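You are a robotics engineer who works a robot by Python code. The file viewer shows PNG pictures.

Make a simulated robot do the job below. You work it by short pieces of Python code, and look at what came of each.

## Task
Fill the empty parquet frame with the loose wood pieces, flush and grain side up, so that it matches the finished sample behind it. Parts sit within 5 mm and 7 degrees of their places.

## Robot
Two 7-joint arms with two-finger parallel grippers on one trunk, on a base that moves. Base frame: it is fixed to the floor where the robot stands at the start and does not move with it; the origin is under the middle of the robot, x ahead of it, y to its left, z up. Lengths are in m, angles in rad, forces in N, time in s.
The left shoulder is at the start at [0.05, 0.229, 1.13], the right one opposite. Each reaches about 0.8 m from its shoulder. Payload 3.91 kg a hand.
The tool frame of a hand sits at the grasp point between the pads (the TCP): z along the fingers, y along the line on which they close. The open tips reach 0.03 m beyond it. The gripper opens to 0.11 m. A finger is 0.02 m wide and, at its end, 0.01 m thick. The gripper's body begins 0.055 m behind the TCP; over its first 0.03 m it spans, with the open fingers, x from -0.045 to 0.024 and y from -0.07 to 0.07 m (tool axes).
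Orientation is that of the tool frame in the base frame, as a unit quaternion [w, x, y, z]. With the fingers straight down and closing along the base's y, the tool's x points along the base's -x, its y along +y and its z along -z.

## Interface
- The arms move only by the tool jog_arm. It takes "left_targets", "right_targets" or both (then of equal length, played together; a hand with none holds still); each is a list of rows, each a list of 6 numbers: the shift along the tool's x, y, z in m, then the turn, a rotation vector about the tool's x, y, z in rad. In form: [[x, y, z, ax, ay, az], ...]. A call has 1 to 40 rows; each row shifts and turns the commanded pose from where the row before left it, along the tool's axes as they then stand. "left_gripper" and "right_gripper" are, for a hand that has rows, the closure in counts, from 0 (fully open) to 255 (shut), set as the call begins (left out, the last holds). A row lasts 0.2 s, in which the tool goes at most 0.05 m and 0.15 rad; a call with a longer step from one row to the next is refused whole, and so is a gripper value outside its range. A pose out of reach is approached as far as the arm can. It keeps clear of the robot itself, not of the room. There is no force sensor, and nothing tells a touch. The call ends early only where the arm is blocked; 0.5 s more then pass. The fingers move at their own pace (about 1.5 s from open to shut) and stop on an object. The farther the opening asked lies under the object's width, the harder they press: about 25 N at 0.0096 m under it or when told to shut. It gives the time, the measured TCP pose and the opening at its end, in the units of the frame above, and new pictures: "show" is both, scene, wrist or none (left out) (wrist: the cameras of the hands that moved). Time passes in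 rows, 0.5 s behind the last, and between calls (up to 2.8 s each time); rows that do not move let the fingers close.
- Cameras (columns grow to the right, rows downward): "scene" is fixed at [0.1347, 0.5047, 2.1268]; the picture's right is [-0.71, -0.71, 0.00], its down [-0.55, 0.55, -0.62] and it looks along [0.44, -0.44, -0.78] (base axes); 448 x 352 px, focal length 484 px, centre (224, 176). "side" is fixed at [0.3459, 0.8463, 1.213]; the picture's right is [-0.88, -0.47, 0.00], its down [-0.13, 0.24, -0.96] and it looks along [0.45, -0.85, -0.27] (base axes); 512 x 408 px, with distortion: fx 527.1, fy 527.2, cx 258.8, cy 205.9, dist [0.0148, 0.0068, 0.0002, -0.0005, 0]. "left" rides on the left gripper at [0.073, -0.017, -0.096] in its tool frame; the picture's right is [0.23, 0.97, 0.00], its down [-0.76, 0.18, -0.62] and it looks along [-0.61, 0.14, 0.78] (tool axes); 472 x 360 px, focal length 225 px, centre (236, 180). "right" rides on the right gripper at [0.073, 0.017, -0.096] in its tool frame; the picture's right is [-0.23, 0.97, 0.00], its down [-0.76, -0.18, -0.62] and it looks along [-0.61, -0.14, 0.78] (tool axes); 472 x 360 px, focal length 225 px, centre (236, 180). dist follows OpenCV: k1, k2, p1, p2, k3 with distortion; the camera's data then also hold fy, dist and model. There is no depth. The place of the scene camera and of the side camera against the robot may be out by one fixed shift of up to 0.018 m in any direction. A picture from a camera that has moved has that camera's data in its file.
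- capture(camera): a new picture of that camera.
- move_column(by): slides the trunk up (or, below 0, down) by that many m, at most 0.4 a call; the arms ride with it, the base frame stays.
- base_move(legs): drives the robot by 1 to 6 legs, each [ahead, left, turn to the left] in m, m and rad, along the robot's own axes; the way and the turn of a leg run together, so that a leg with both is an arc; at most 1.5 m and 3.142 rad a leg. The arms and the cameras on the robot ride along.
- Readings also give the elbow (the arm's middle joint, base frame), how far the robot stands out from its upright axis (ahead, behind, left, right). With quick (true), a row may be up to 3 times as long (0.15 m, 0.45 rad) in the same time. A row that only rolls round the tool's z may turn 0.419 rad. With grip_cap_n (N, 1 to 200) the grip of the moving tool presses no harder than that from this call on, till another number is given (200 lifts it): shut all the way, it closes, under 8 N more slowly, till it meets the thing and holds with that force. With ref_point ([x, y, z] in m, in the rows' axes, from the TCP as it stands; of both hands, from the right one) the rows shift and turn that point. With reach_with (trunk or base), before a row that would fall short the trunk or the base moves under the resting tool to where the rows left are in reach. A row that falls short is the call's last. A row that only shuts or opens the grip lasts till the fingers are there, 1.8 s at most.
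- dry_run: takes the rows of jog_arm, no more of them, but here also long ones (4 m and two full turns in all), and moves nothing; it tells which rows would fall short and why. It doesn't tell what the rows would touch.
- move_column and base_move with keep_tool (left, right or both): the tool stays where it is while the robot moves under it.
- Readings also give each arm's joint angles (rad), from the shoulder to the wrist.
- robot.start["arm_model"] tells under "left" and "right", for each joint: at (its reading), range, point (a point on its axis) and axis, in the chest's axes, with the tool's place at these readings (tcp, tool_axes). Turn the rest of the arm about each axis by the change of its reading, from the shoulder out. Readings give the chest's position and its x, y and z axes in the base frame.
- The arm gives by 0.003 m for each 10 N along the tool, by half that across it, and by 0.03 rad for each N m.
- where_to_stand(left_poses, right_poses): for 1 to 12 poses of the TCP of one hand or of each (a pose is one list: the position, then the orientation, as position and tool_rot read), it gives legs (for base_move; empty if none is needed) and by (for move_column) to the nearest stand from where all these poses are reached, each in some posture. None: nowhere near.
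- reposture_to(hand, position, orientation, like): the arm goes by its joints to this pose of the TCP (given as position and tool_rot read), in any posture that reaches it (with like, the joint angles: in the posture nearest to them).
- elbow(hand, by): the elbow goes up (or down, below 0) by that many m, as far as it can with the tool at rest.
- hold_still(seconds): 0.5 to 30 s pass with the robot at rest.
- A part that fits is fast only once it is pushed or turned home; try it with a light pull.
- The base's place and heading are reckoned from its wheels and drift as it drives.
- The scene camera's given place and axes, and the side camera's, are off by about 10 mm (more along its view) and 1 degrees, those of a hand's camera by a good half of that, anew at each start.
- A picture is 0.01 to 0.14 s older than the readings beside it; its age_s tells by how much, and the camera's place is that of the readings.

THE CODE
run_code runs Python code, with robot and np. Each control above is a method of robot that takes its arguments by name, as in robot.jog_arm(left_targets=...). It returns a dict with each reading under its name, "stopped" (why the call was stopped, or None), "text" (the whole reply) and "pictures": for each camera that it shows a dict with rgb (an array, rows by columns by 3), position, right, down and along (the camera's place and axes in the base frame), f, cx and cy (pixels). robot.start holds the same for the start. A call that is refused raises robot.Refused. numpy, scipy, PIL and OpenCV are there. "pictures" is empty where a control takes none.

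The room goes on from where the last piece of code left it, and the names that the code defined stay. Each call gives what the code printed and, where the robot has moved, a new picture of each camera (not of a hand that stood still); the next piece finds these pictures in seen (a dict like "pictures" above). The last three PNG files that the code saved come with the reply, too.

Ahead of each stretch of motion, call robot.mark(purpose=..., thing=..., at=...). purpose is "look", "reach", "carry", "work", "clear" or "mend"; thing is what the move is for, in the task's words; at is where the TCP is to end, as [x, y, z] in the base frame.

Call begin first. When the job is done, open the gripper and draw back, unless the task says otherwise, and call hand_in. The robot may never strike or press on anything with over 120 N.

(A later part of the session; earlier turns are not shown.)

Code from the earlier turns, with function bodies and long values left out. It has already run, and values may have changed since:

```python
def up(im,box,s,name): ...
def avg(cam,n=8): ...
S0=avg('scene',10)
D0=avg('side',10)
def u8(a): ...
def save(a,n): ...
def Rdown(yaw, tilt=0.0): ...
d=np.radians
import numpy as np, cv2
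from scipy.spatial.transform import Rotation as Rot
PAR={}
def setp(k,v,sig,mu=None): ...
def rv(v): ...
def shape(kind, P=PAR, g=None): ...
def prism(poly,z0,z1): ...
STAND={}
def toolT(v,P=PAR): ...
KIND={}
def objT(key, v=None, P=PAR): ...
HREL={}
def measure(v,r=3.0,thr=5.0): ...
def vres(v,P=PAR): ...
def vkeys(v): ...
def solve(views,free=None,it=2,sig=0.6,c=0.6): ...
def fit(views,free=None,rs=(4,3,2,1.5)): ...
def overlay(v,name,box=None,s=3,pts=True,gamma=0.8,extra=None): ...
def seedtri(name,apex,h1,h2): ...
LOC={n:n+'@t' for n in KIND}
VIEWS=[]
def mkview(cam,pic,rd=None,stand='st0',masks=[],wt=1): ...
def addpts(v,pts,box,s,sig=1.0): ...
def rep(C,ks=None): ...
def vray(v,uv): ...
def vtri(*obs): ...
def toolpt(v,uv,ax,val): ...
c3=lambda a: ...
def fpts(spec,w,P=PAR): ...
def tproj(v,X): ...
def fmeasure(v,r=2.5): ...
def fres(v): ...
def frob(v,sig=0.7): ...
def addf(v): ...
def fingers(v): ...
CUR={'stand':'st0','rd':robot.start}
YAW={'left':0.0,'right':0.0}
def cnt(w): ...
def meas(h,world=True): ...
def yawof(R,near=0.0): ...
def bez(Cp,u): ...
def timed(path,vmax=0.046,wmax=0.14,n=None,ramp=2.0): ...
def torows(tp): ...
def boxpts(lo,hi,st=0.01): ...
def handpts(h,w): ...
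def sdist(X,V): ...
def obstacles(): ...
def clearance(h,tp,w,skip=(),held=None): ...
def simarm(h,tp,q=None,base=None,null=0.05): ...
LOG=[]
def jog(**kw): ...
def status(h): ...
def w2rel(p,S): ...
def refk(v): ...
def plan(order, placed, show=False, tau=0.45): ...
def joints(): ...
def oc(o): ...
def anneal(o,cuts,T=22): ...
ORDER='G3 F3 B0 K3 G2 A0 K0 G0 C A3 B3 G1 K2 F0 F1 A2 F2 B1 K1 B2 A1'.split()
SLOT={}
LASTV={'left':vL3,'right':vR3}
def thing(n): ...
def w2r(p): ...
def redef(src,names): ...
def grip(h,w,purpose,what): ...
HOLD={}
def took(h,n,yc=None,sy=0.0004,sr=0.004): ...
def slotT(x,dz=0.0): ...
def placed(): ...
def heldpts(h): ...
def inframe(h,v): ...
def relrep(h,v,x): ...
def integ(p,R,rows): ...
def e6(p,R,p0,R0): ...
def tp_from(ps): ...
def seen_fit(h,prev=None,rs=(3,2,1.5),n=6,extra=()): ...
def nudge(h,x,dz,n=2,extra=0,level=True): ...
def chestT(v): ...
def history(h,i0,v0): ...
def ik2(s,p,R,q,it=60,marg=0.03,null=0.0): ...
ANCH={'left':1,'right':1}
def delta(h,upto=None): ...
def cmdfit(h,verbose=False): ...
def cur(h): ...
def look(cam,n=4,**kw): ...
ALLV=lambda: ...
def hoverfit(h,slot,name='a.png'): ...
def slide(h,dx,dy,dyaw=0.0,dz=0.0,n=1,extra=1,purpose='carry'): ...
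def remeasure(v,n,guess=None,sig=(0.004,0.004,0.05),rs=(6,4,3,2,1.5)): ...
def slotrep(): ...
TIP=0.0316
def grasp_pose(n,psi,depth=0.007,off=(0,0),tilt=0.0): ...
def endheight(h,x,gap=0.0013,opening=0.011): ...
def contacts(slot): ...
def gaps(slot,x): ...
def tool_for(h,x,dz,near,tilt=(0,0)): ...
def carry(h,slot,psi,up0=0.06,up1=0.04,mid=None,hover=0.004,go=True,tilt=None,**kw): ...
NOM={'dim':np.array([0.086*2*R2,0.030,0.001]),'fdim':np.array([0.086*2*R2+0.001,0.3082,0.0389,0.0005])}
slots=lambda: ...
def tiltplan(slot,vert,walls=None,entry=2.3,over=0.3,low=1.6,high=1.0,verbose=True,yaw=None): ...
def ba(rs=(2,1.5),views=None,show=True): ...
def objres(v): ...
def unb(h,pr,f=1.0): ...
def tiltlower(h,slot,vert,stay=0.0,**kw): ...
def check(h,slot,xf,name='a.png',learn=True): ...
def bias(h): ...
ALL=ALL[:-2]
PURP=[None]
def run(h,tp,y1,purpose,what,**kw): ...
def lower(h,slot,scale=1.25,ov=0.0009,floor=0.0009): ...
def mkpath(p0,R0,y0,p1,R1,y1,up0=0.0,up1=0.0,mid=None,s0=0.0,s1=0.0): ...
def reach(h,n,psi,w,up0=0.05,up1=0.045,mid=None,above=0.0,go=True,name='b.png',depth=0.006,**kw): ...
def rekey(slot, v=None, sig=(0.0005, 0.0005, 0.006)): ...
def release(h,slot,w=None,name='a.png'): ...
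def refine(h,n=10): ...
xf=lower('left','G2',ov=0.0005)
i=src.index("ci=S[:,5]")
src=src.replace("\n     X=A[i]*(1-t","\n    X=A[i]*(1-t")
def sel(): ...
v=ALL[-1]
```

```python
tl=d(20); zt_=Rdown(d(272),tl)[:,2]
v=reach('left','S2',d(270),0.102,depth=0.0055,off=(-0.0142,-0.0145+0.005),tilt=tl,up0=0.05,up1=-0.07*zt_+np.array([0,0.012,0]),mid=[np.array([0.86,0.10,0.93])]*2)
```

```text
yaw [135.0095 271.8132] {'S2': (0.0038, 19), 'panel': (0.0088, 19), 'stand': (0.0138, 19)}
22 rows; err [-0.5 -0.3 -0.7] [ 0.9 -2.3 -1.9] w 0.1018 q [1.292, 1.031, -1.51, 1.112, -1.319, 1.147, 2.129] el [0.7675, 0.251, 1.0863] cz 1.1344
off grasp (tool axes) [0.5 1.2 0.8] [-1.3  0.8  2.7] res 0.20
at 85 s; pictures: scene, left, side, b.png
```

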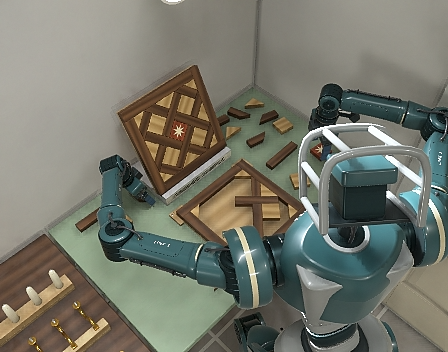

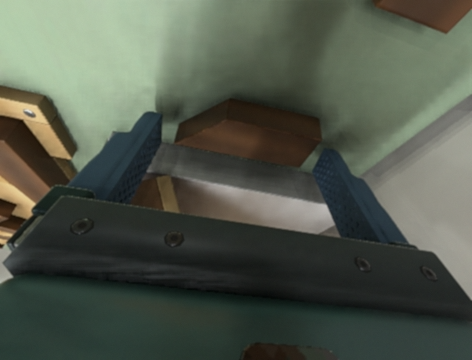

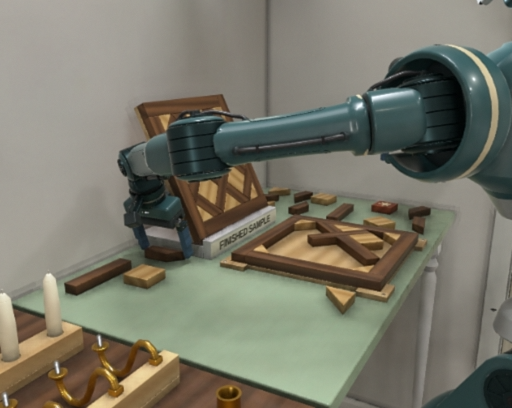

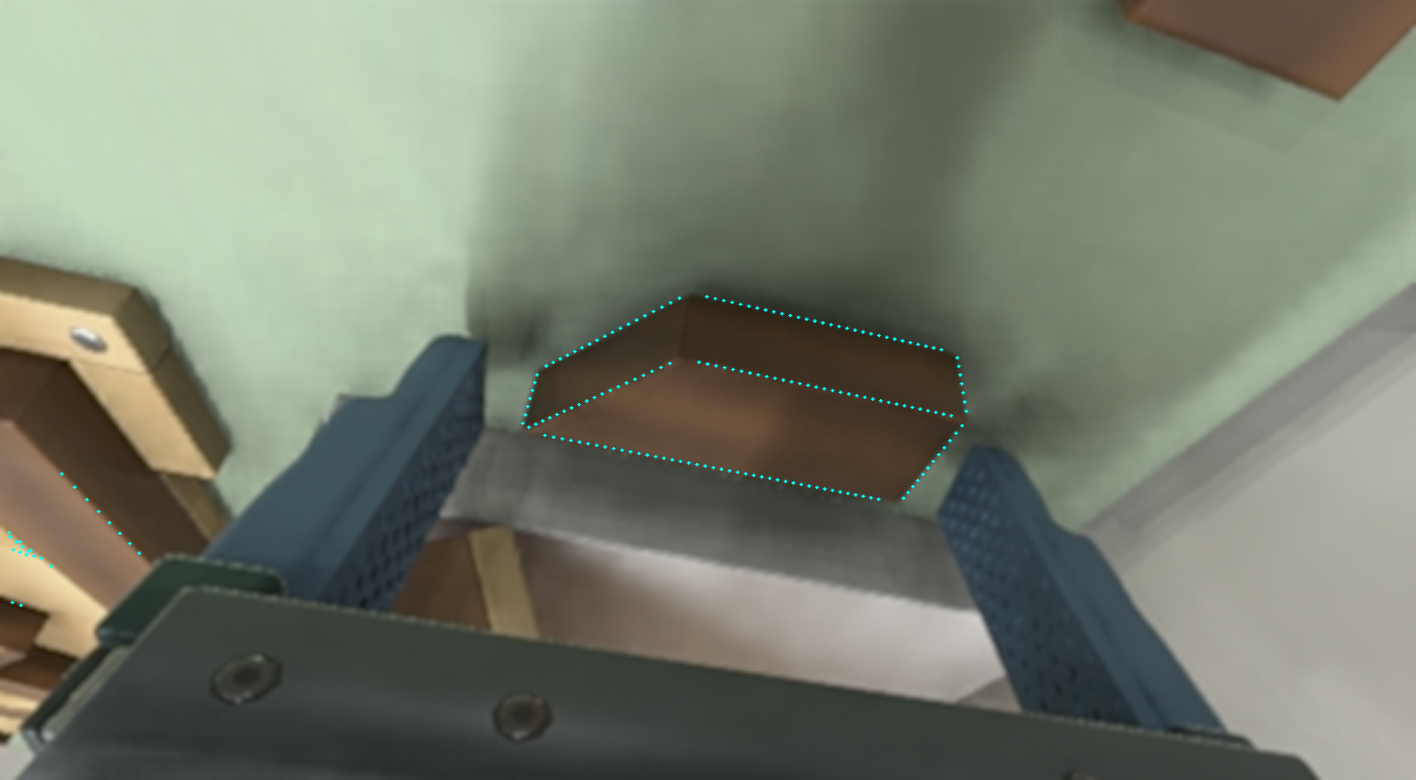

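```python
robot.mark(purpose='reach',thing='short mitred bar',at=[float(x) for x in CUR['rd']['left_position']])
r=jog(left_targets=[[0,0,0.0008,0,0,0],[0]*6,[0]*6],left_gripper=cnt(0.074)); print(r['left_width'])
_t=took
def took(h,n,yc=None,sy=0.0004,sr=0.004,sp=0.006,dz=0.0):
    Rp,tp_=objT(LOC[n]); Rt,pt=toolT(LASTV[h]); Rr=Rt.T@Rp; t=Rt.T@(tp_-pt)
    ax=np.argmax(np.abs(Rr[1])); a=Rr[:,ax]*np.sign(Rr[1,ax]); c=np.cross(a,[0,1,0]); Rr=rv(c)@Rr
    ys=(prism(shape(KIND[n],NOM),-0.018,0)@Rr.T)[:,1]; t[1]=-(ys.max()+ys.min())/2; t[2]+=dz
    k=n+'@h'+h[0]+str(len(VIEWS)); LOC[n]=k; HOLD[h]=n; HREL[k]=Rr
    setp(k,np.r_[t,0,0,0],[0.001,sy,0.0006,sr,sp,sr])
    v=look(h,6); C=fit([v],free=lambda q:q in(v['id'],k),rs=(4,2.5,1.5)); print('in hand',PAR[k],'from',t,'+-',C[k]); ALL.append(v); return v
v=took('left','S2',sy=0.0008,sr=0.015,sp=0.015,dz=-0.0008); overlay(v,'a.png',(0,0,472,260),3);
```

```text
0.0834
in hand [ 0.0068  0.0148  0.022   0.0019  0.0015 -0.0082] from [0.0066 0.0146 0.0216] +- [0.0002 0.0003 0.0004 0.0103 0.0094 0.0066]
at 86 s; pictures: scene, left, side, a.png
```

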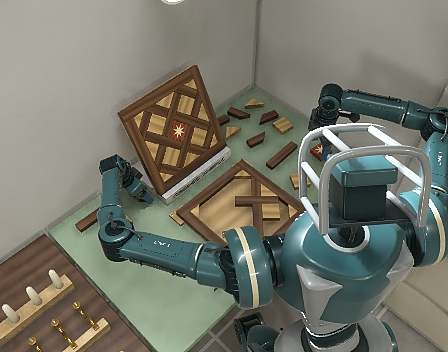

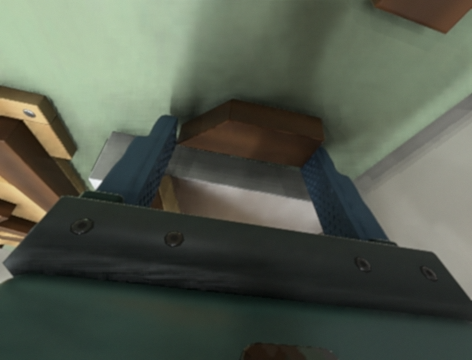

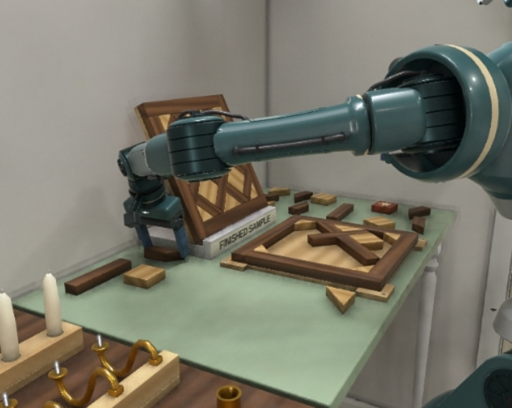

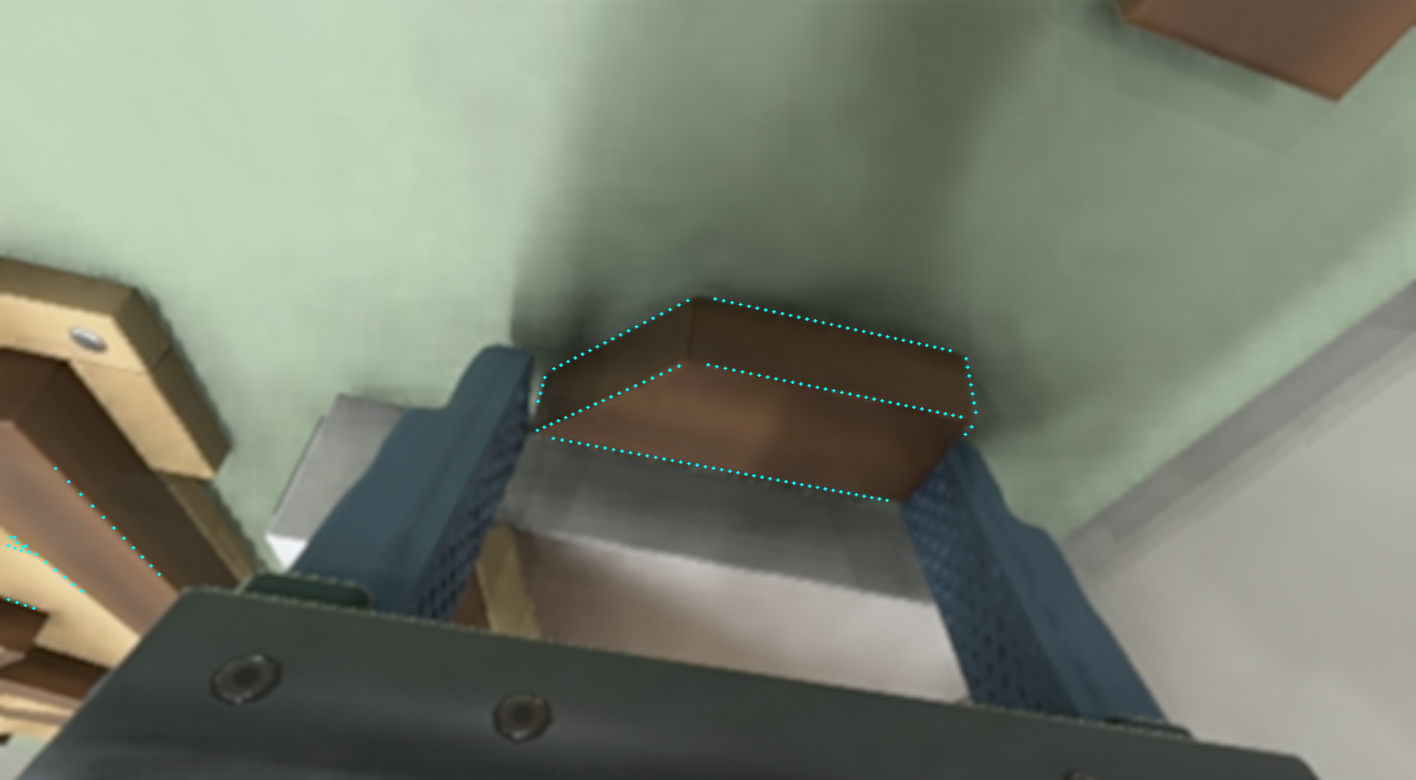

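```python
kw=dict(up0=np.array([0,0.025,0.06]),up1=0.045,mid=[np.array([0.86,0.08,0.92]),np.array([0.80,-0.06,0.92])],hover=0.007)
tp=carry('left','A0',d(135),go=False,**kw)
print(clearance('left',(tp[0][:6],tp[1][:6]),0.084,skip=['S2']))
r=carry('left','A0',d(135),**kw)
if r:
    for s in('F3','B0'):
        n=SLOT[s]; k=n+'@f%dm%d'%(len(VIEWS),len(PAR)); setp(k,PAR[LOC[n]]+[0.0003,-0.0003,0],(0.0005,0.0005,0.006)); LOC[n]=k
    v=hoverfit('left','A0','b.png'); objres(v)
```

```text
A0 end [ 0.74 -0.4  -0.  ] slide [ 1.56 -2.41 -0.26] clear 1.88
yaw [271.8132 134.9548] {'panel': (-0.0023, 4)}
{'panel': (0.0015, 5), 'stand': (0.0136, 0)}
A0 end [ 0.74 -0.4  -0.  ] slide [ 1.56 -2.41 -0.26] clear 1.88
yaw [271.8132 134.9548] {'panel': (-0.0023, 4)}
STOPPED stopped in row 9 (left hand): the arm was blocked; the commanded pose is now the measured one time_s: 88.7
left_position: [0.93, 0.035, 0.91]
left_tool_rot: [0.064, 0.879, 0.458, -0.119]
left_width: 0.0834
left_joint angles: [1.452, 1.182, -1.531, 1.503, -1.347, 1.429, 1.798]
left_elbow: [0.7486, 0.2902, 1.1195]
right_position: [0.6562, -0.4282, 0.9913]
right_tool_rot: [0.0, -0.483, 0.876, 0.0]
right_width: 0.0751
right_joint angles: [1.731, 0.651, -1.637, 1.679, 1.702, -1.587, -0.529]
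right_elbow: [0.3822, -0.5512, 1.1722]
left joints allow a turn about the tool's z of: [4.712, -1.222]
trunk travel left (down, up): [-0.352, 0.151]
robot x, y, heading: [0.3257, -0.049, -0.546]
stands out: [0.535, 0.295, 0.567, 0.462]
chest position: [0.3286, -0.047, 1.1315]
chest axes: [[0.8556, -0.5177, 0.0003], [0.5177, 0.8556, -0.0021], [0.0008, 0.002, 1.0]]
stopped in row 9 (left hand): the arm was blocked; the commanded pose is now the measured one
21 rows; err [108.3 274.6  33.9] [   9.1  -89.4 1748.7] w 0.0834 q [1.452, 1.182, -1.531, 1.503, -1.347, 1.429, 1.798] el [0.7486, 0.2902, 1.1195] cz 1.1315
in hand [ 0.0065  0.0147  0.0226  0.0081  0.0032 -0.008 ] res held 0.17 rest 0.10
[[  85.3  243.8   28.6   13.1  -63.7 1649.5]]
edge misfit px:
at 89 s; pictures: scene, right, left, side, b.png
```

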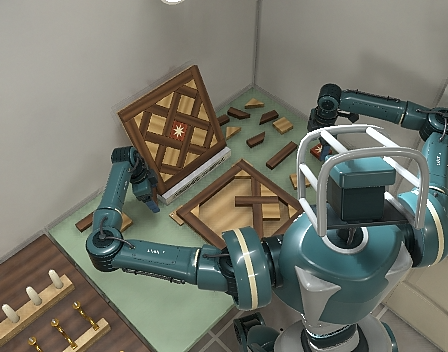

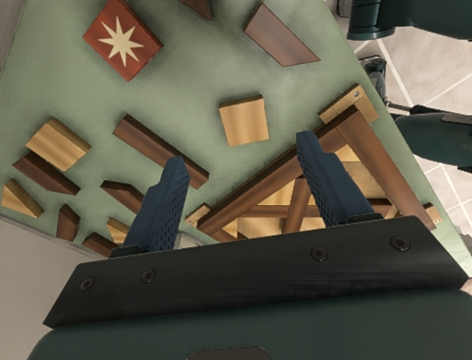

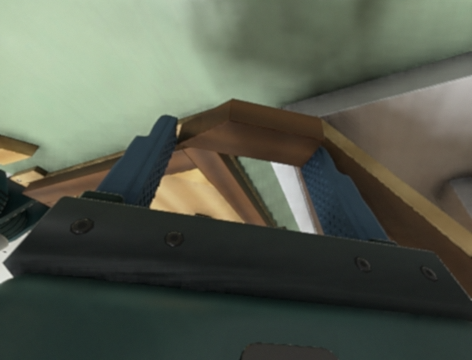

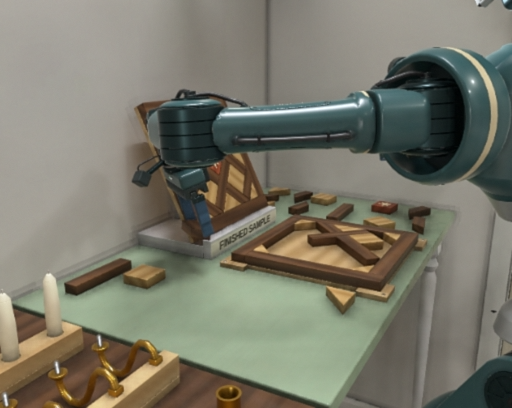

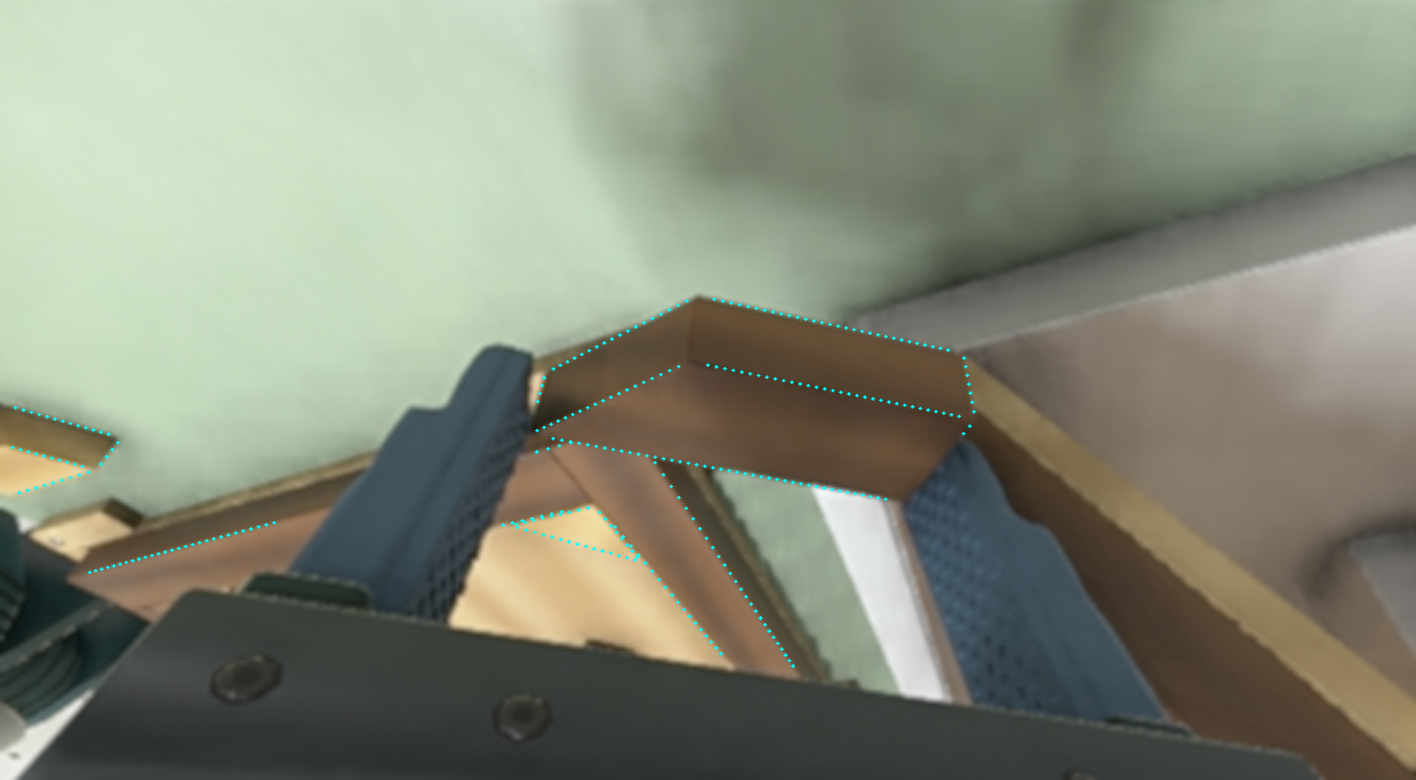

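```python
Sx=avg('scene',6); Dx=avg('side',6)
a=np.hstack([cv2.resize(u8(S0['rgb'][55:215,105:245]),None,fx=5,fy=5,interpolation=cv2.INTER_CUBIC),cv2.resize(u8(Sx['rgb'][55:215,105:245]),None,fx=5,fy=5,interpolation=cv2.INTER_CUBIC)]); save(a,'a.png')
b=np.hstack([cv2.resize(u8(D0['rgb'][85:275,115:290]),None,fx=4,fy=4,interpolation=cv2.INTER_CUBIC),cv2.resize(u8(Dx['rgb'][85:275,115:290]),None,fx=4,fy=4,interpolation=cv2.INTER_CUBIC)]); save(b,'b.png')
g=lambda im:np.float32(im.mean(2))
print('sample shift px scene',cv2.phaseCorrelate(g(S0['rgb'][70:150,160:225]),g(Sx['rgb'][70:150,160:225]),cv2.createHanningWindow((65,80),cv2.CV_32F)))
print('sample shift px side',cv2.phaseCorrelate(g(D0['rgb'][175:250,222:280]),g(Dx['rgb'][175:250,222:280]),cv2.createHanningWindow((58,75),cv2.CV_32F)))
v=ALL[-1]; Rt,pt=toolT(v); print(pt,np.degrees(yawof(Rt,d(240))),Rt[:,2],PAR[v['id']]); print(clearance('left',tp_from([(pt,Rt)]),0.084,skip=['S2']))
body,fg=handpts('left',0.084); X=np.vstack([body,fg]); s=sdist(X@Rt.T+pt,obstacles()['panel']); i=np.argsort(s)[:5]; print(X[i],s[i],(X@Rt.T+pt)[i])
print(tp[0][:12]); print([round(float(np.degrees(yawof(m,d(240))))) for m in tp[1].as_matrix()[:12]])
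print([(i,clearance('left',(tp[0][i:i+1],tp[1][i:i+1]),0.084,skip=['S2']).get('panel')) for i in range(12)])
```

```text
sample shift px scene ((-0.00400580521265681, -0.0019001973780277126), 0.993215895195802)
sample shift px side ((-0.006552817276645584, 0.4617773306806967), 0.9816206865840488)
[0.9281 0.0359 0.9104] 235.22483500482787 [-0.1504 -0.2236 -0.963 ] [-0.0003  0.      0.0003 -0.0004  0.0003 -0.0006]
{'panel': (0.0031, 0)}
[[0.002  0.052  0.03  ]
 [0.002  0.052  0.0261]
 [0.002  0.06   0.003 ]
 [0.002  0.052  0.0223]
 [0.002  0.0487 0.03  ]] [0.0031 0.004  0.005  0.0052 0.0054] [[0.9674 0.0011 0.8812]
 [0.9679 0.002  0.8849]
 [0.978  0.0026 0.9072]
 [0.9685 0.0028 0.8886]
 [0.9646 0.003  0.8811]]
[[ 1.0151  0.0309  0.842 ]
 [ 1.015   0.0345  0.8506]
 [ 1.0101  0.0447  0.8753]
 [ 0.9886  0.0486  0.8928]
 [ 0.9677  0.0447  0.9   ]
 [ 0.9488  0.0375  0.9044]
 [ 0.9316  0.028   0.9075]
 [ 0.9159  0.0167  0.91  ]
 [ 0.9014  0.0037  0.9119]
 [ 0.8882 -0.0106  0.9135]
 [ 0.8761 -0.0264  0.9148]
 [ 0.8651 -0.0435  0.9158]]
[272, 272, 270, 263, 255, 248, 240, 232, 224, 216, 208, 200]
[(0, (0.0083, 0)), (1, (0.0119, 0)), (2, None), (3, None), (4, (0.0104, 0)), (5, (0.0015, 0)), (6, (-0.0026, 0)), (7, (0.0117, 0)), (8, None), (9, None), (10, None), (11, None)]
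at 89 s; pictures: a.png, b.png
```

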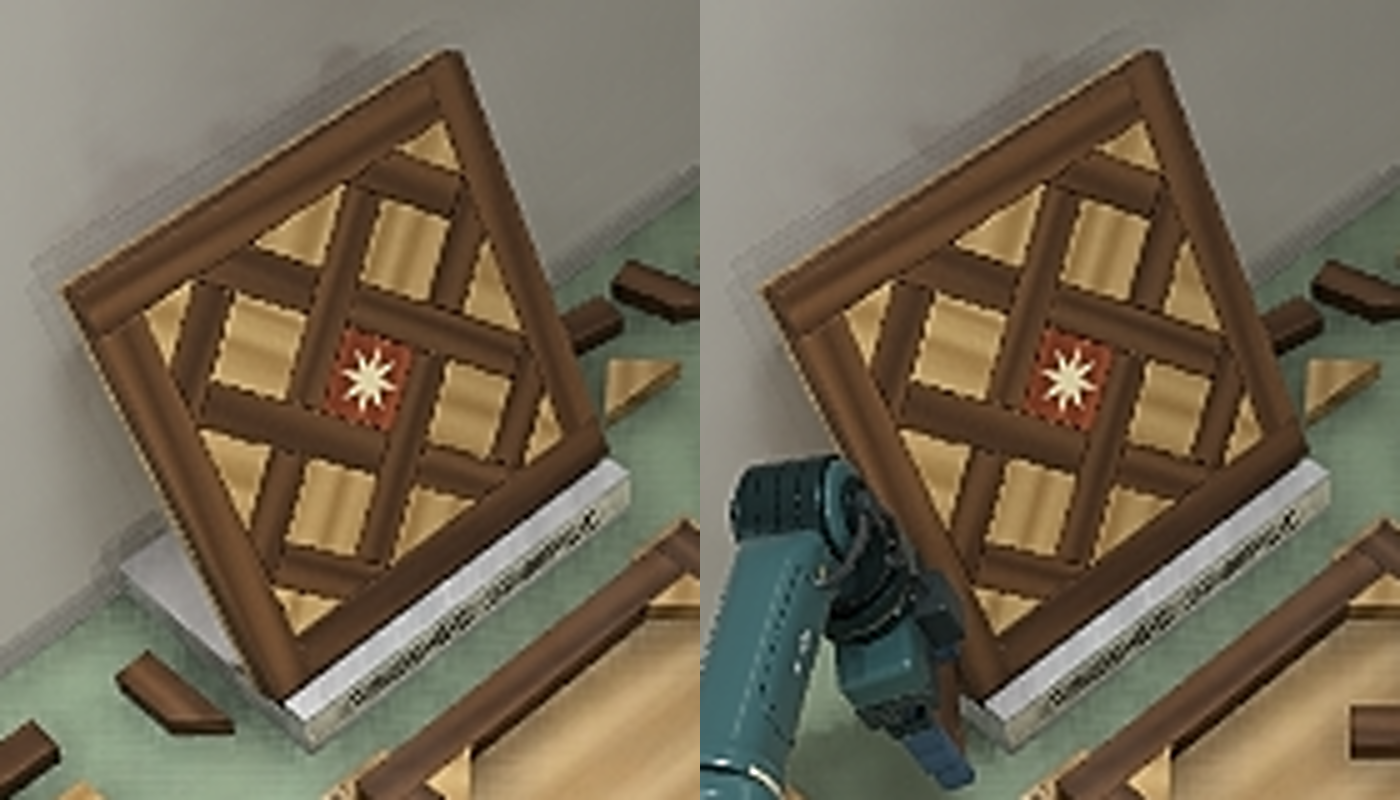

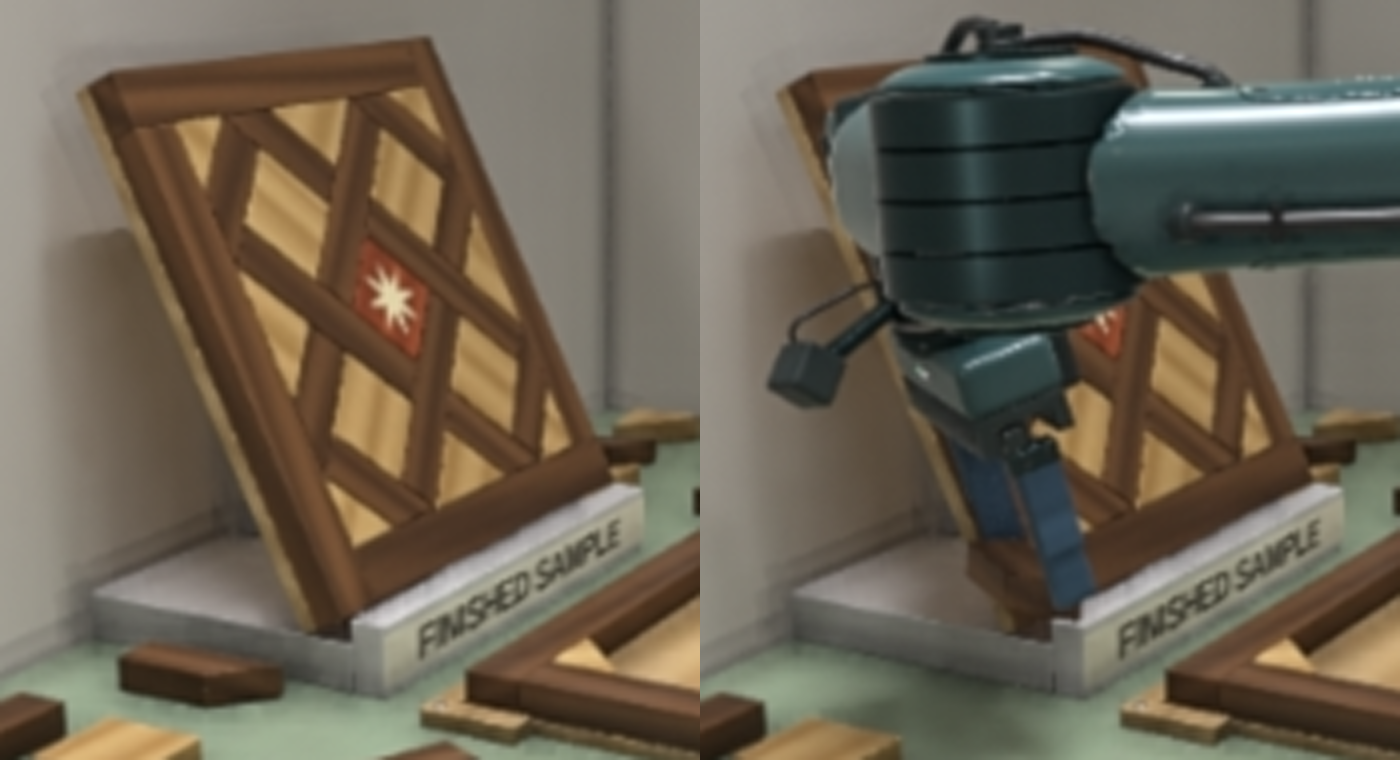

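```python
ANCH['left']=len(LOG); YAW['left']=yawof(meas('left')[1],d(240))
ANCH['right']=len(LOG)
def dense(tp,m=3):
    from scipy.spatial.transform import Slerp
    n=len(tp[0]); s=np.linspace(0,n-1,(n-1)*m+1); return np.array([np.interp(s,np.arange(n),tp[0][:,k]) for k in range(3)]).T,Slerp(np.arange(n),tp[1])(s)
def guard(c,big=0.006,small=0.003):
    bad={k:v for k,v in c.items() if v[0]<(big if k in('panel','wallx','wally','stand') else small)}
    if bad: print('NOT RUN, too close:',bad)
    return not bad
def carry(h,slot,psi,up0=0.06,up1=0.04,mid=None,hover=0.004,go=True,tilt=None,big=0.006,s0=0.0,**kw):
    n=HOLD[h]; th=PAR['z'][1]
    if tilt is None:
        xi,xf,cl=plan(ORDER,placed(),slot)[0][slot]; p1,R1,y1=tool_for(h,xf+(xi-xf)*1.25,th+hover,psi)
    else:
        T=tiltplan(slot,tilt,**kw); p1,R1,y1=tool_for(h,T['x1'],th+hover+T['hc']-T['lowest'],psi,T['t'])
    tp=timed(mkpath(*cur(h),YAW[h],p1,R1,y1,up0,up1,mid,s0=s0),ramp=2.5); td=dense(tp)
    c=clearance(h,(td[0][1:-2],td[1][1:-2]),CUR['rd'][h+'_width'],skip=[n],held=heldpts(h)); print('yaw',np.degrees([YAW[h],y1]),c)
    if go and guard(c,big): return run(h,tp,y1,'carry',thing(n))
    return None if go else tp
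def reach(h,n,psi,w,up0=0.05,up1=0.045,mid=None,above=0.0,go=True,name='b.png',depth=0.006,big=0.006,s1=0.0,**kw):
    w0=CUR['rd'][h+'_width']; p0,R0=cur(h)
    s0=max(0,PAR['z'].sum()+0.002-(p0[2]-TIP)) if p0[2]<0.9 else 0
    if w is not None and w<w0+0.003 and p0[2]<0.9: w=None
    p1,R1,y1=grasp_pose(n,psi,depth=depth,**kw); p1=p1+[0,0,above]
    tp=timed(mkpath(p0,R0,YAW[h],p1,R1,y1,up0,up1,mid,s0=s0,s1=s1),ramp=2.5); td=dense(tp)
    c=clearance(h,(td[0][7:],td[1][7:]),w or w0); print('yaw',np.degrees([YAW[h],y1]),c)
    if not go: return tp
    if not guard(c,big): return None
    r=run(h,tp,y1,'reach',thing(n),grip=w)
    if r is None or r['stopped']: return None
    v=look(h,6); fit([v],free=lambda q:q in(v['id'],),rs=(4,2.5,1.5)); ALL.append(v)
    p1,R1,y1=grasp_pose(n,psi,depth=depth,**kw); Rt,pt=toolT(v); e=Rt.T@(pt-p1-[0,0,above]); rs=np.median(np.abs(vres(v)))
    print('off grasp (tool axes)',np.round(e*1000,1),np.round(Rot.from_matrix(R1.T@Rt).as_rotvec()*1000,1),'res %.2f'%rs)
    if name: overlay(v,name,(0,0,472,260),3)
    if abs(e[2])>0.003 or np.abs(e[:2]).max()>0.005 or rs>0.45: print('CHECK'); return None
    return v
kw=dict(up0=np.array([-0.045,0.03,0.012]),up1=0.045,mid=[np.array([0.80,0.04,0.92])],hover=0.006)
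tp=carry('left','A0',d(135),go=False,**kw); td=dense(tp)
print([clearance('left',(td[0][i:i+1],td[1][i:i+1]),0.084,skip=['S2'],held=heldpts('left')).get('panel',(None,))[0] for i in range(0,len(td[0]),1)])
```

```text
A0 end [ 0.74 -0.4  -0.  ] slide [ 1.56 -2.41 -0.26] clear 1.88
yaw [235.1896 135.0869] {'panel': (0.0056, 0), 'frame7': (0.0117, 48), 'S1': (0.0117, 48), 'frame0': (0.0118, 48), 'frame3': (0.0118, 48)}
[0.0031, 0.0054, 0.0078, 0.0103, 0.0155, None, None, None, None, None, None, None, None, None, None, None, None, None, None, None, None, None, None, None, None, None, None, None, None, None, None, None, None, None, None, None, None, None, None, None, None, None, None, None, None, None, None, None, None, None, None, None]
at 89 s; pictures: none, as the robot has not moved
```

```python
PURP[0]='mend'; r=carry('left','A0',d(135),big=0.005,**kw); PURP[0]=None
if r and not r['stopped']:
    v=hoverfit('left','A0','b.png'); refine('left',3); objres(v); cmdfit('left',2)
    xi,xf,cl=plan(ORDER,placed())[0]['A0']; relrep('left',v,xf+(xi-xf)*1.25); print(gaps('A0',xf+(xi-xf)*1.25),gaps('A0',xf),endheight('left',xf)); print(r['chest position'],r['chest axes'],PAR[v['id']])
```

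```text
A0 end [ 0.74 -0.4  -0.  ] slide [ 1.56 -2.41 -0.26] clear 1.88
yaw [235.1896 135.0869] {'panel': (0.0056, 0), 'frame7': (0.0117, 48), 'S1': (0.0117, 48), 'frame0': (0.0118, 48), 'frame3': (0.0118, 48)}
17 rows; err [ 3.5 -2.2 -0.6] [ 1.7 -4.4  9.8] w 0.0834 q [1.445, 0.18, -1.609, 0.916, -1.457, 1.749, 0.515] el [0.7697, -0.0082, 1.0944] cz 1.1324
in hand [ 0.0064  0.0146  0.0226 -0.0018  0.0142 -0.012 ] res held 0.26 rest 0.36
[[ 0.4 -1.1  0.5  2.6 -3.4  0.4]]
G3 [ 1.1 -1.1  0.1]; F3 [ 0.1 -0.2 10.6]; B0 [ 0.3 -0.4 -4.1]; K3 [ 1.4 -0.7 -1.2]; G2 [ 1.3 -1.7 -1.2]
edge misfit px: G3 38 0.19; B0 11 0.22; K3 9 0.44; G2 16 0.12
[[-0.4  1.2 -0.5  3.   1.7 -8.3]
 [ 0.4 -1.1  0.5  2.7 -3.3  0.5]]
piece off target mm/mrad [ 3.34 -3.25 16.01] above floor 26.11 tilt [-7.3 13.6]
{'B0': [2.1, 2.4], 'w0': [2.3, 2.6], 'w3': [3.7, 3.7], 'w7': [3.5, 3.9]} {'B0': [1.4, 1.6], 'w0': [0.3, 0.3], 'w3': [0.8, 0.8], 'w7': [0.2, 0.2]} 0.011899034718571122
[0.328, -0.0498, 1.1324] [[0.8558, -0.5172, -0.0001], [0.5172, 0.8558, 0.0], [0.0, 0.0, 1.0]] [ 0.0001 -0.0007  0.0016 -0.0016 -0.0002 -0.0016]
at 92 s; pictures: scene, left, side, b.png
```

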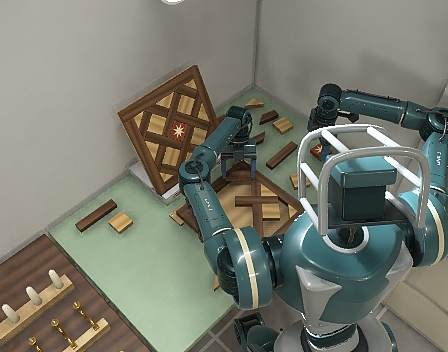

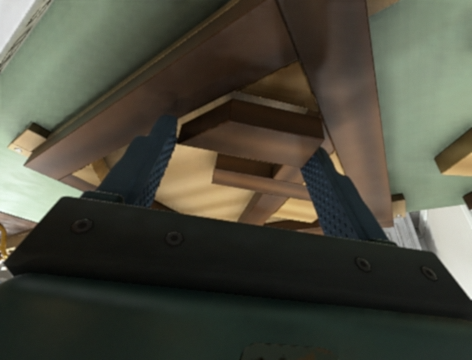

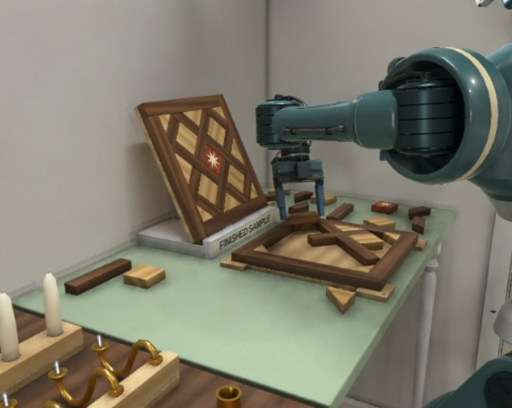

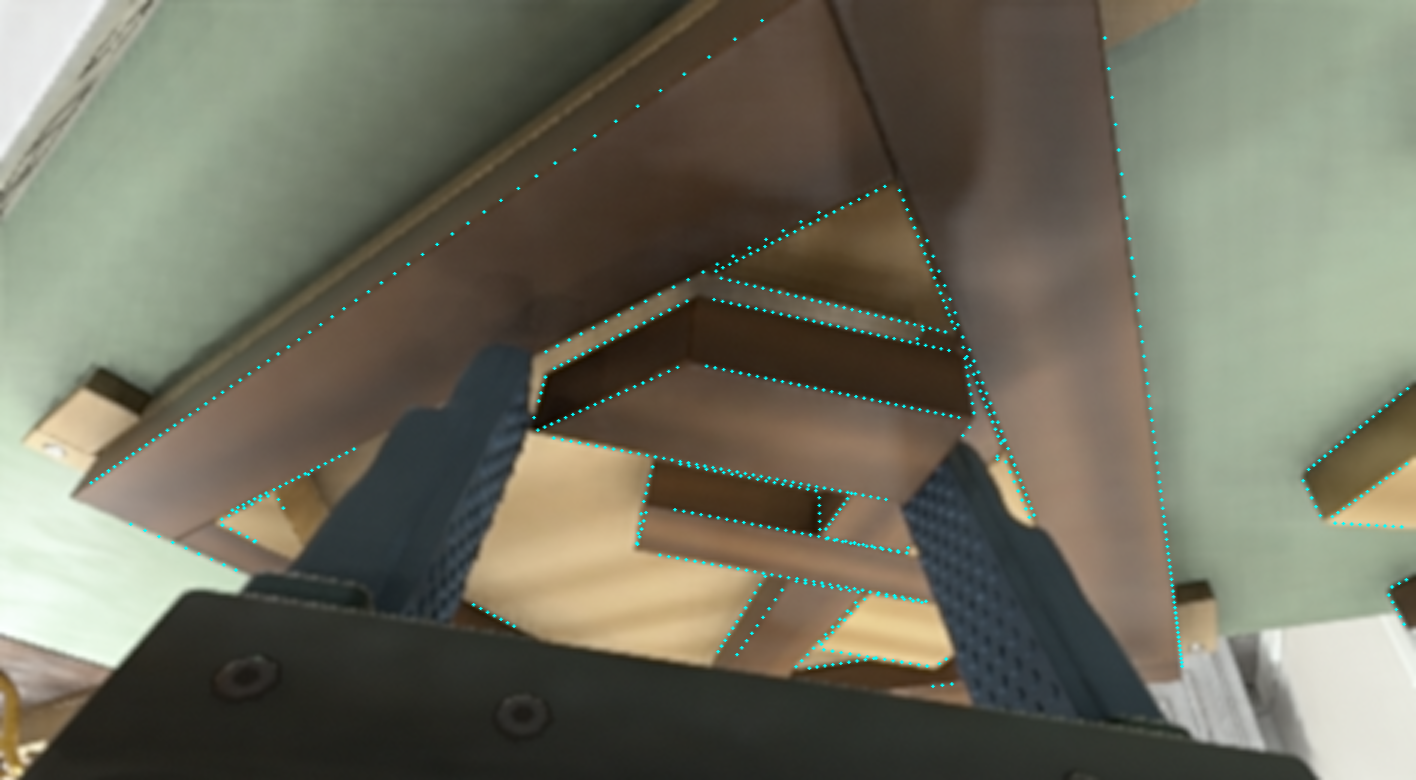

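```python
STAND['st1b']=STAND['st1']; setp('st1b',PAR['st1'],[0.0015,0.0015,0.003,0.0005]); CUR['stand']='st1b'
v=ALL[-1]; v['stand']='st1b'; ALL[-2]['touch']=True; v['rgb']=avg('left',16)['rgb'].astype(np.float32); v.pop('spl',None)
vR4=look('right',8); ALL.insert(-1,vR4); PAR[v['id']][:]=0
fit([v,vR4],free=lambda q:q in('st1b',v['id'],vR4['id']),rs=(4,3,2))
ba((2,1.5),views=sel()); slotrep(); print(PAR[v['id']],PAR[vR4['id']],PAR['st1'],PAR[LOC['S2']]); objres(v)
relrep('left',v,xf+(xi-xf)*1.25)
overlay(v,'a.png',(0,0,472,260),3); overlay(vR4,'b.png',(0,0,472,260),3);
```

```text
ch [0.0001 0.0006 0.0005 0.0004] +- [0.     0.0001 0.0001 0.    ]
dim [0.242  0.0297 0.0006] +- [0.0003 0.0001 0.0001]
z [0.8002 0.0185 0.0092] +- [0.0004 0.0001 0.0001]
fdim [0.2439 0.3078 0.0395 0.0004] +- [0.0001 0.0002 0.0002 0.0001]
fz [-0.] +- [0.0001]
frame [ 0.7189 -0.1589 -0.0014] +- [0.0003 0.0004 0.001 ]
cam_left [-0.0035 -0.0035 -0.0008 -0.0003 -0.0064  0.0019 -0.0032 -0.0003 -0.5424 -0.6526] +- [0.0001 0.0001 0.0003 0.0008 0.0005 0.0004 0.0009 0.0005 0.1317 0.1645]
cam_right [ 0.0076 -0.0028 -0.003   0.0032  0.0116 -0.0031 -0.0023  0.0012 -0.6729 -0.3204] +- [0.0002 0.0001 0.0004 0.0011 0.0009 0.0008 0.0013 0.001  0.1711 0.1809]
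st1b [-0.0011  0.      0.002   0.0006] +- [0.0005 0.0005 0.001  0.0003]
[('v49', 0.23), ('v50', 0.28), ('v51', 0.2), ('v52', 0.19), ('v53', 0.18), ('v54', 0.13), ('v56', 0.15), ('v55', 0.29)] 16
G3 [ 1.  -1.1 -1.6]; F3 [ 0.1 -0.2 10.6]; B0 [ 0.4 -0.4 -3.8]; K3 [ 1.1 -1.4  0.3]; G2 [ 1.  -1.1  2.5]
[-0.0002 -0.0002  0.001  -0.0015 -0.0004 -0.0011] [ 0.0002  0.0002 -0.0008  0.0002  0.0002  0.0011] [-0.0015  0.0002  0.0026 -0.0001] [ 0.0064  0.0147  0.0224 -0.0006  0.0144 -0.0108]
edge misfit px: G3 38 0.21; B0 11 0.22; K3 10 0.54; G2 16 0.13
piece off target mm/mrad [ 3.34 -3.24 14.36] above floor 26.16 tilt [-8.1 13.1]
at 92 s; pictures: a.png, b.png
```

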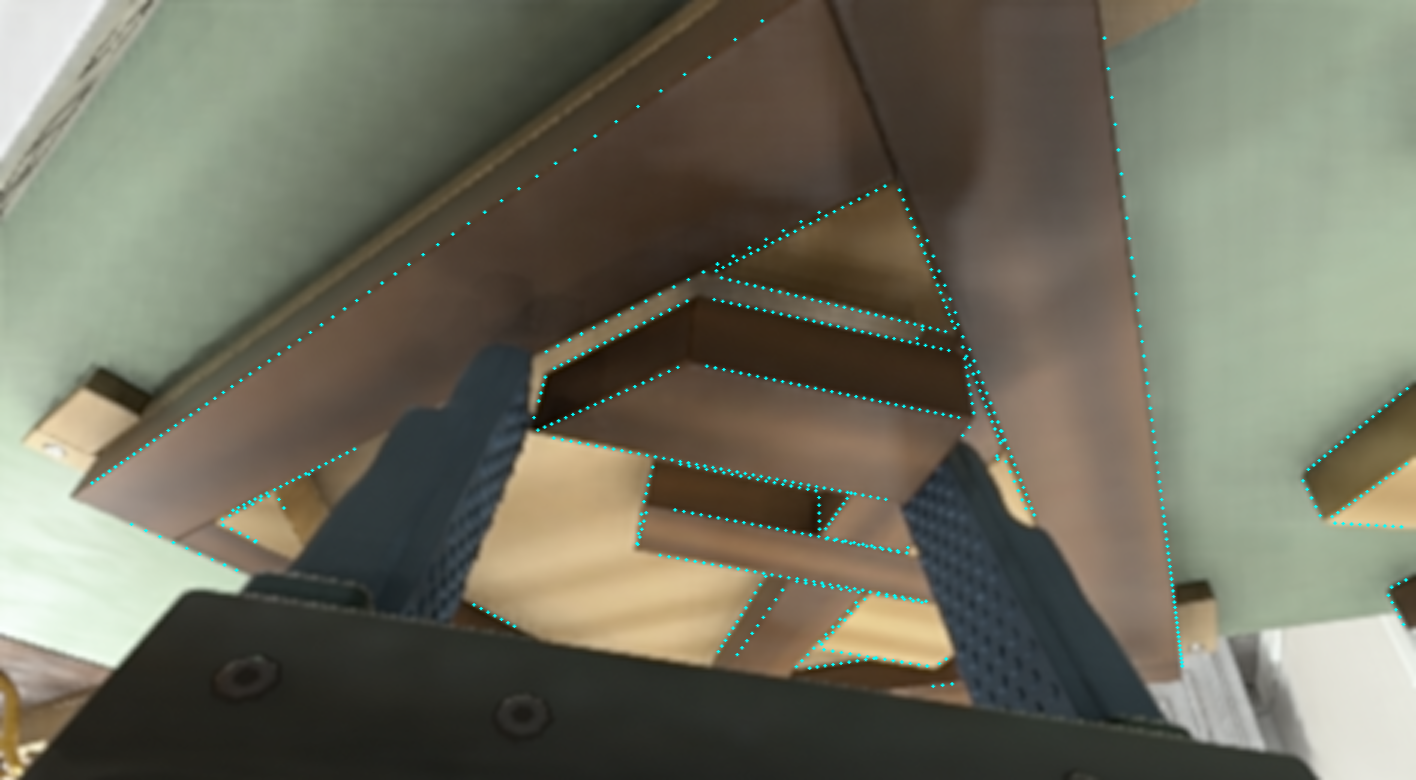

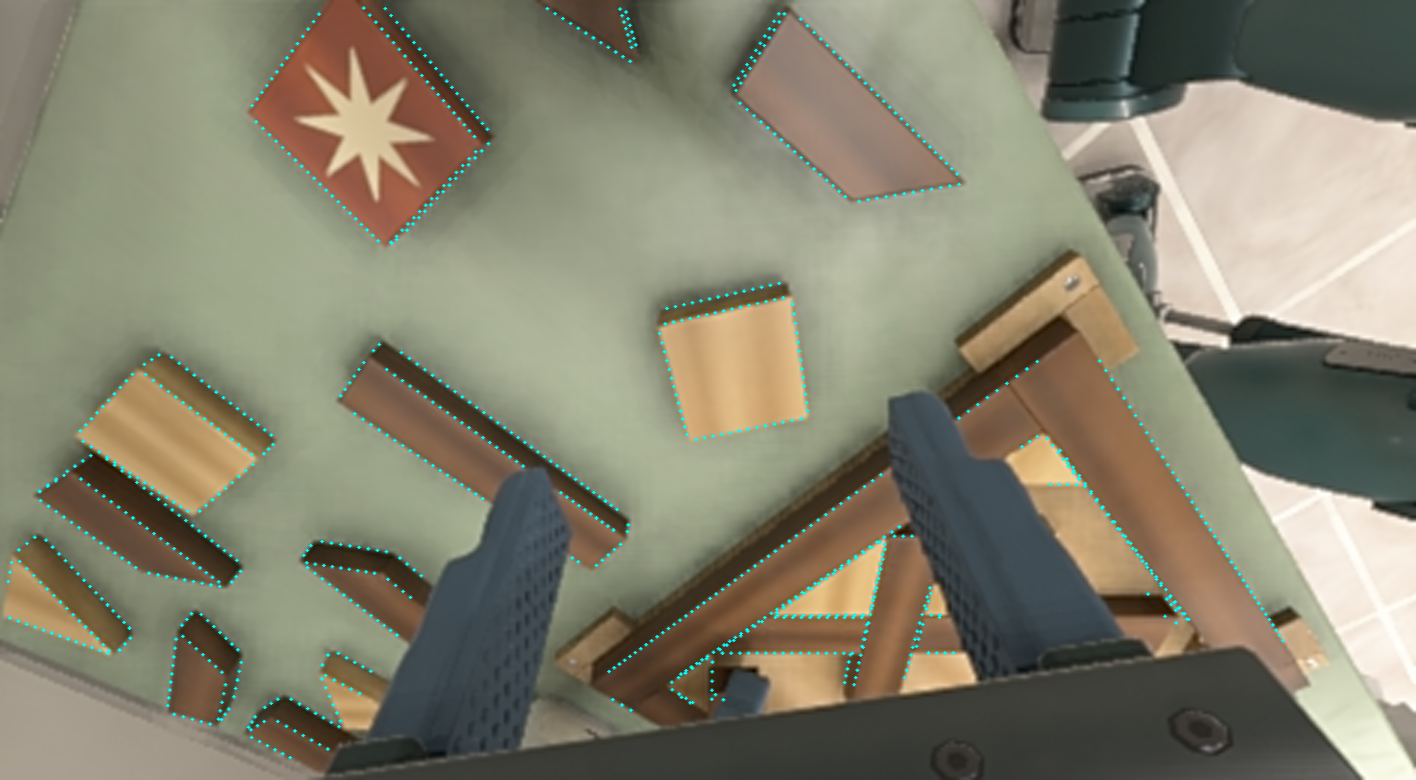

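```python
xi,xf,cl=plan(ORDER,placed())[0]['A0']; x1=xf+(xi-xf)*1.4
nudge('left',x1,PAR['z'][1]+0.0025,n=3,extra=1); v=hoverfit('left','A0',None); e=relrep('left',v,x1); g=gaps('A0',inframe('left',v)[0]); print(g)
if min(min(a) for a in g.values())>1.2:
    xf=lower('left','A0',scale=1.4,ov=0.0009); e=check('left','A0',xf)
```

```text
4 rows; err [ 0.2  2.  -0.9] [-0.8  5.2 -4.9] w 0.0834 q [1.435, 0.183, -1.614, 0.925, -1.456, 1.756, 0.503] el [0.7676, -0.0069, 1.0889] cz 1.1324
in hand [ 0.0063  0.0146  0.0225 -0.0082  0.0163 -0.0136] res held 0.20 rest 0.30
[[ 0.1  0.5 -0.6 -0.2  2.4 -1.9]]
piece off target mm/mrad [0.03 1.2  1.24] above floor 19.63 tilt [7.9 6.3]
{'B0': [3.0, 3.4], 'w0': [2.5, 2.9], 'w3': [5.4, 5.4], 'w7': [4.7, 5.3]}
A0 end [ 0.74 -0.37 -0.  ] slide [ 1.54 -2.47 -0.26] clear 1.86
end height 0.0120 gaps entry {'B0': [2.1, 2.5], 'w0': [2.5, 2.9], 'w3': [4.2, 4.2], 'w7': [3.9, 4.4]} end {'B0': [1.4, 1.5], 'w0': [0.3, 0.3], 'w3': [0.8, 0.8], 'w7': [0.2, 0.2]}
6 rows; err [ 0.2  0.  -1. ] [4.  3.5 3.4] w 0.0834 q [1.424, 0.148, -1.625, 0.867, -1.468, 1.751, 0.473] el [0.7613, -0.0154, 1.087] cz 1.1325
res held 0.13 rest 0.29
piece off target mm/mrad [-0.22  0.71  3.34] above floor 11.21 tilt [ 4.9 -4. ]
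[[-0.2  1.  -0.9  2.   1.5  2.1]]
{'B0': [1.7, 1.9], 'w0': [0.5, 0.6], 'w3': [1.5, 1.5], 'w7': [0.8, 1.0]}
at 95 s; pictures: scene, left, side, a.png
```

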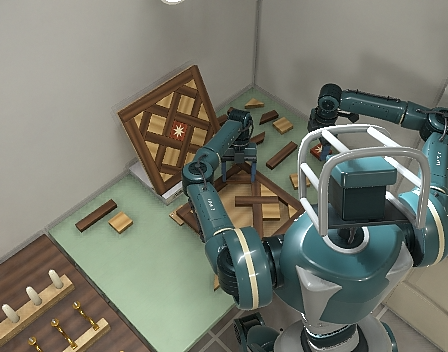

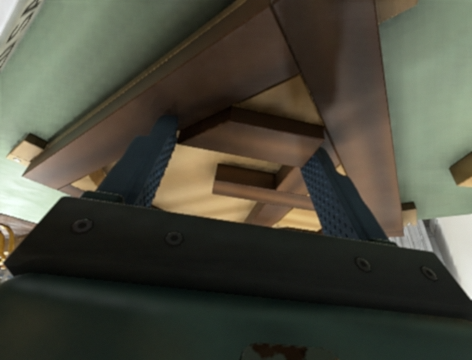

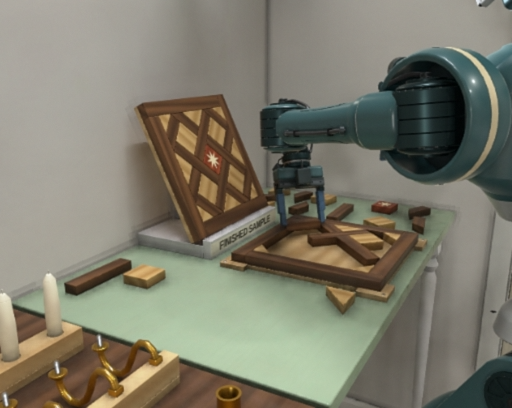

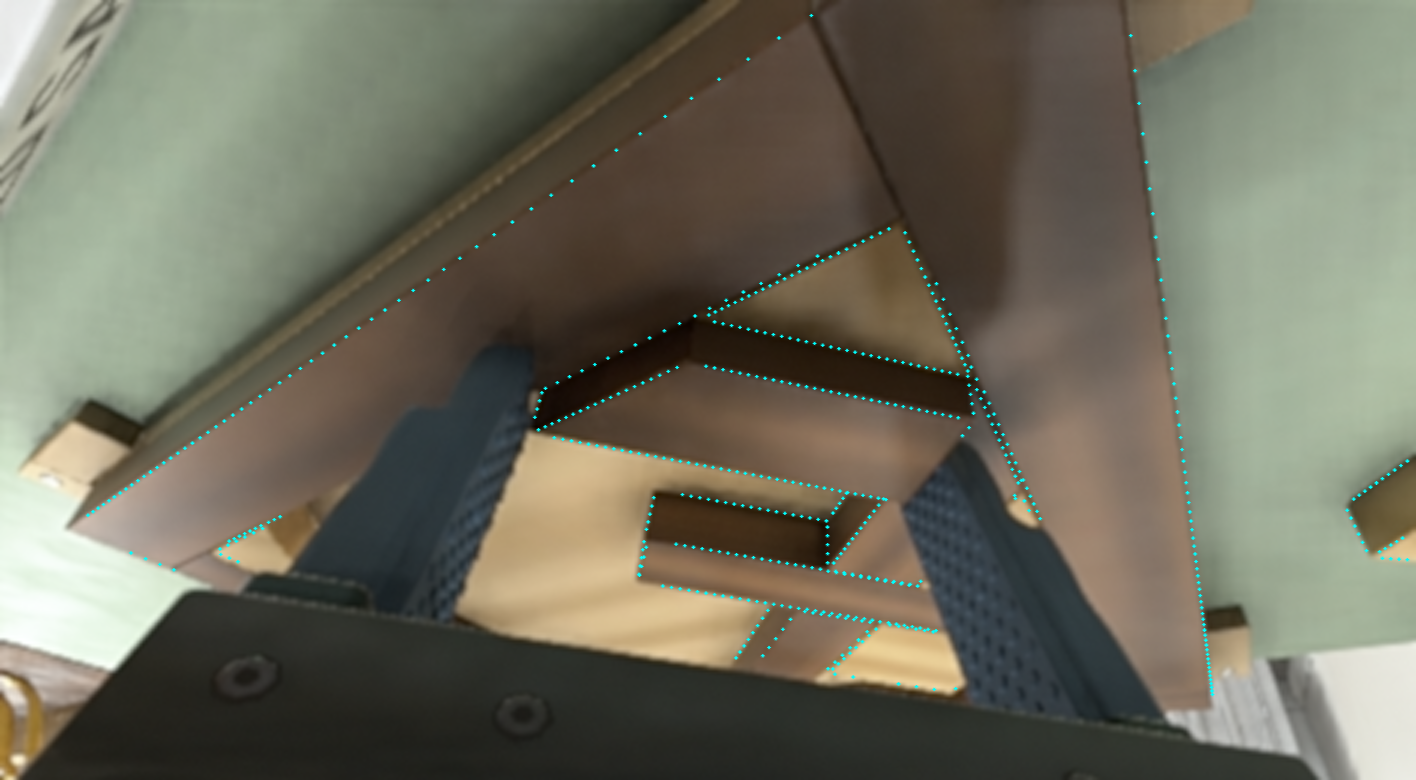

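```python
def refine(h,n=None):
    # refit the latest view and the laid pieces it sees, with every picture that shows them as they lie now
    v=ALL[-1]; ks=[k for k in vkeys(v) if '@f' in k]; vs=[u for u in ALL[:-1] if any(k in vkeys(u) for k in ks)]
    for r in(2,1.5):
        measure(v,r); solve(vs+[v],free=lambda q:q in ks or q==v['id'] or q in[u['id'] for u in vs[-4:]])
    slotrep()
v=release('left','A0')
```

```text
t 95.2 w 0.0937 [0.8239, -0.2428, 0.8618]
A0 moved on release [-1.28  1.13 10.98]
edge misfit px: G3 57 0.23; B0 30 0.28; G2 8 0.18; A0 50 1.09
G3 [ 1.  -1.1 -1.6]; F3 [ 0.1 -0.2 10.6]; B0 [ 0.3 -0.5 -3.5]; K3 [ 1.1 -1.4  0.3]; G2 [ 1.  -1.1  2.5]; A0 [-0.8  1.5 14.3]
at 95 s; pictures: scene, left, side, a.png
```

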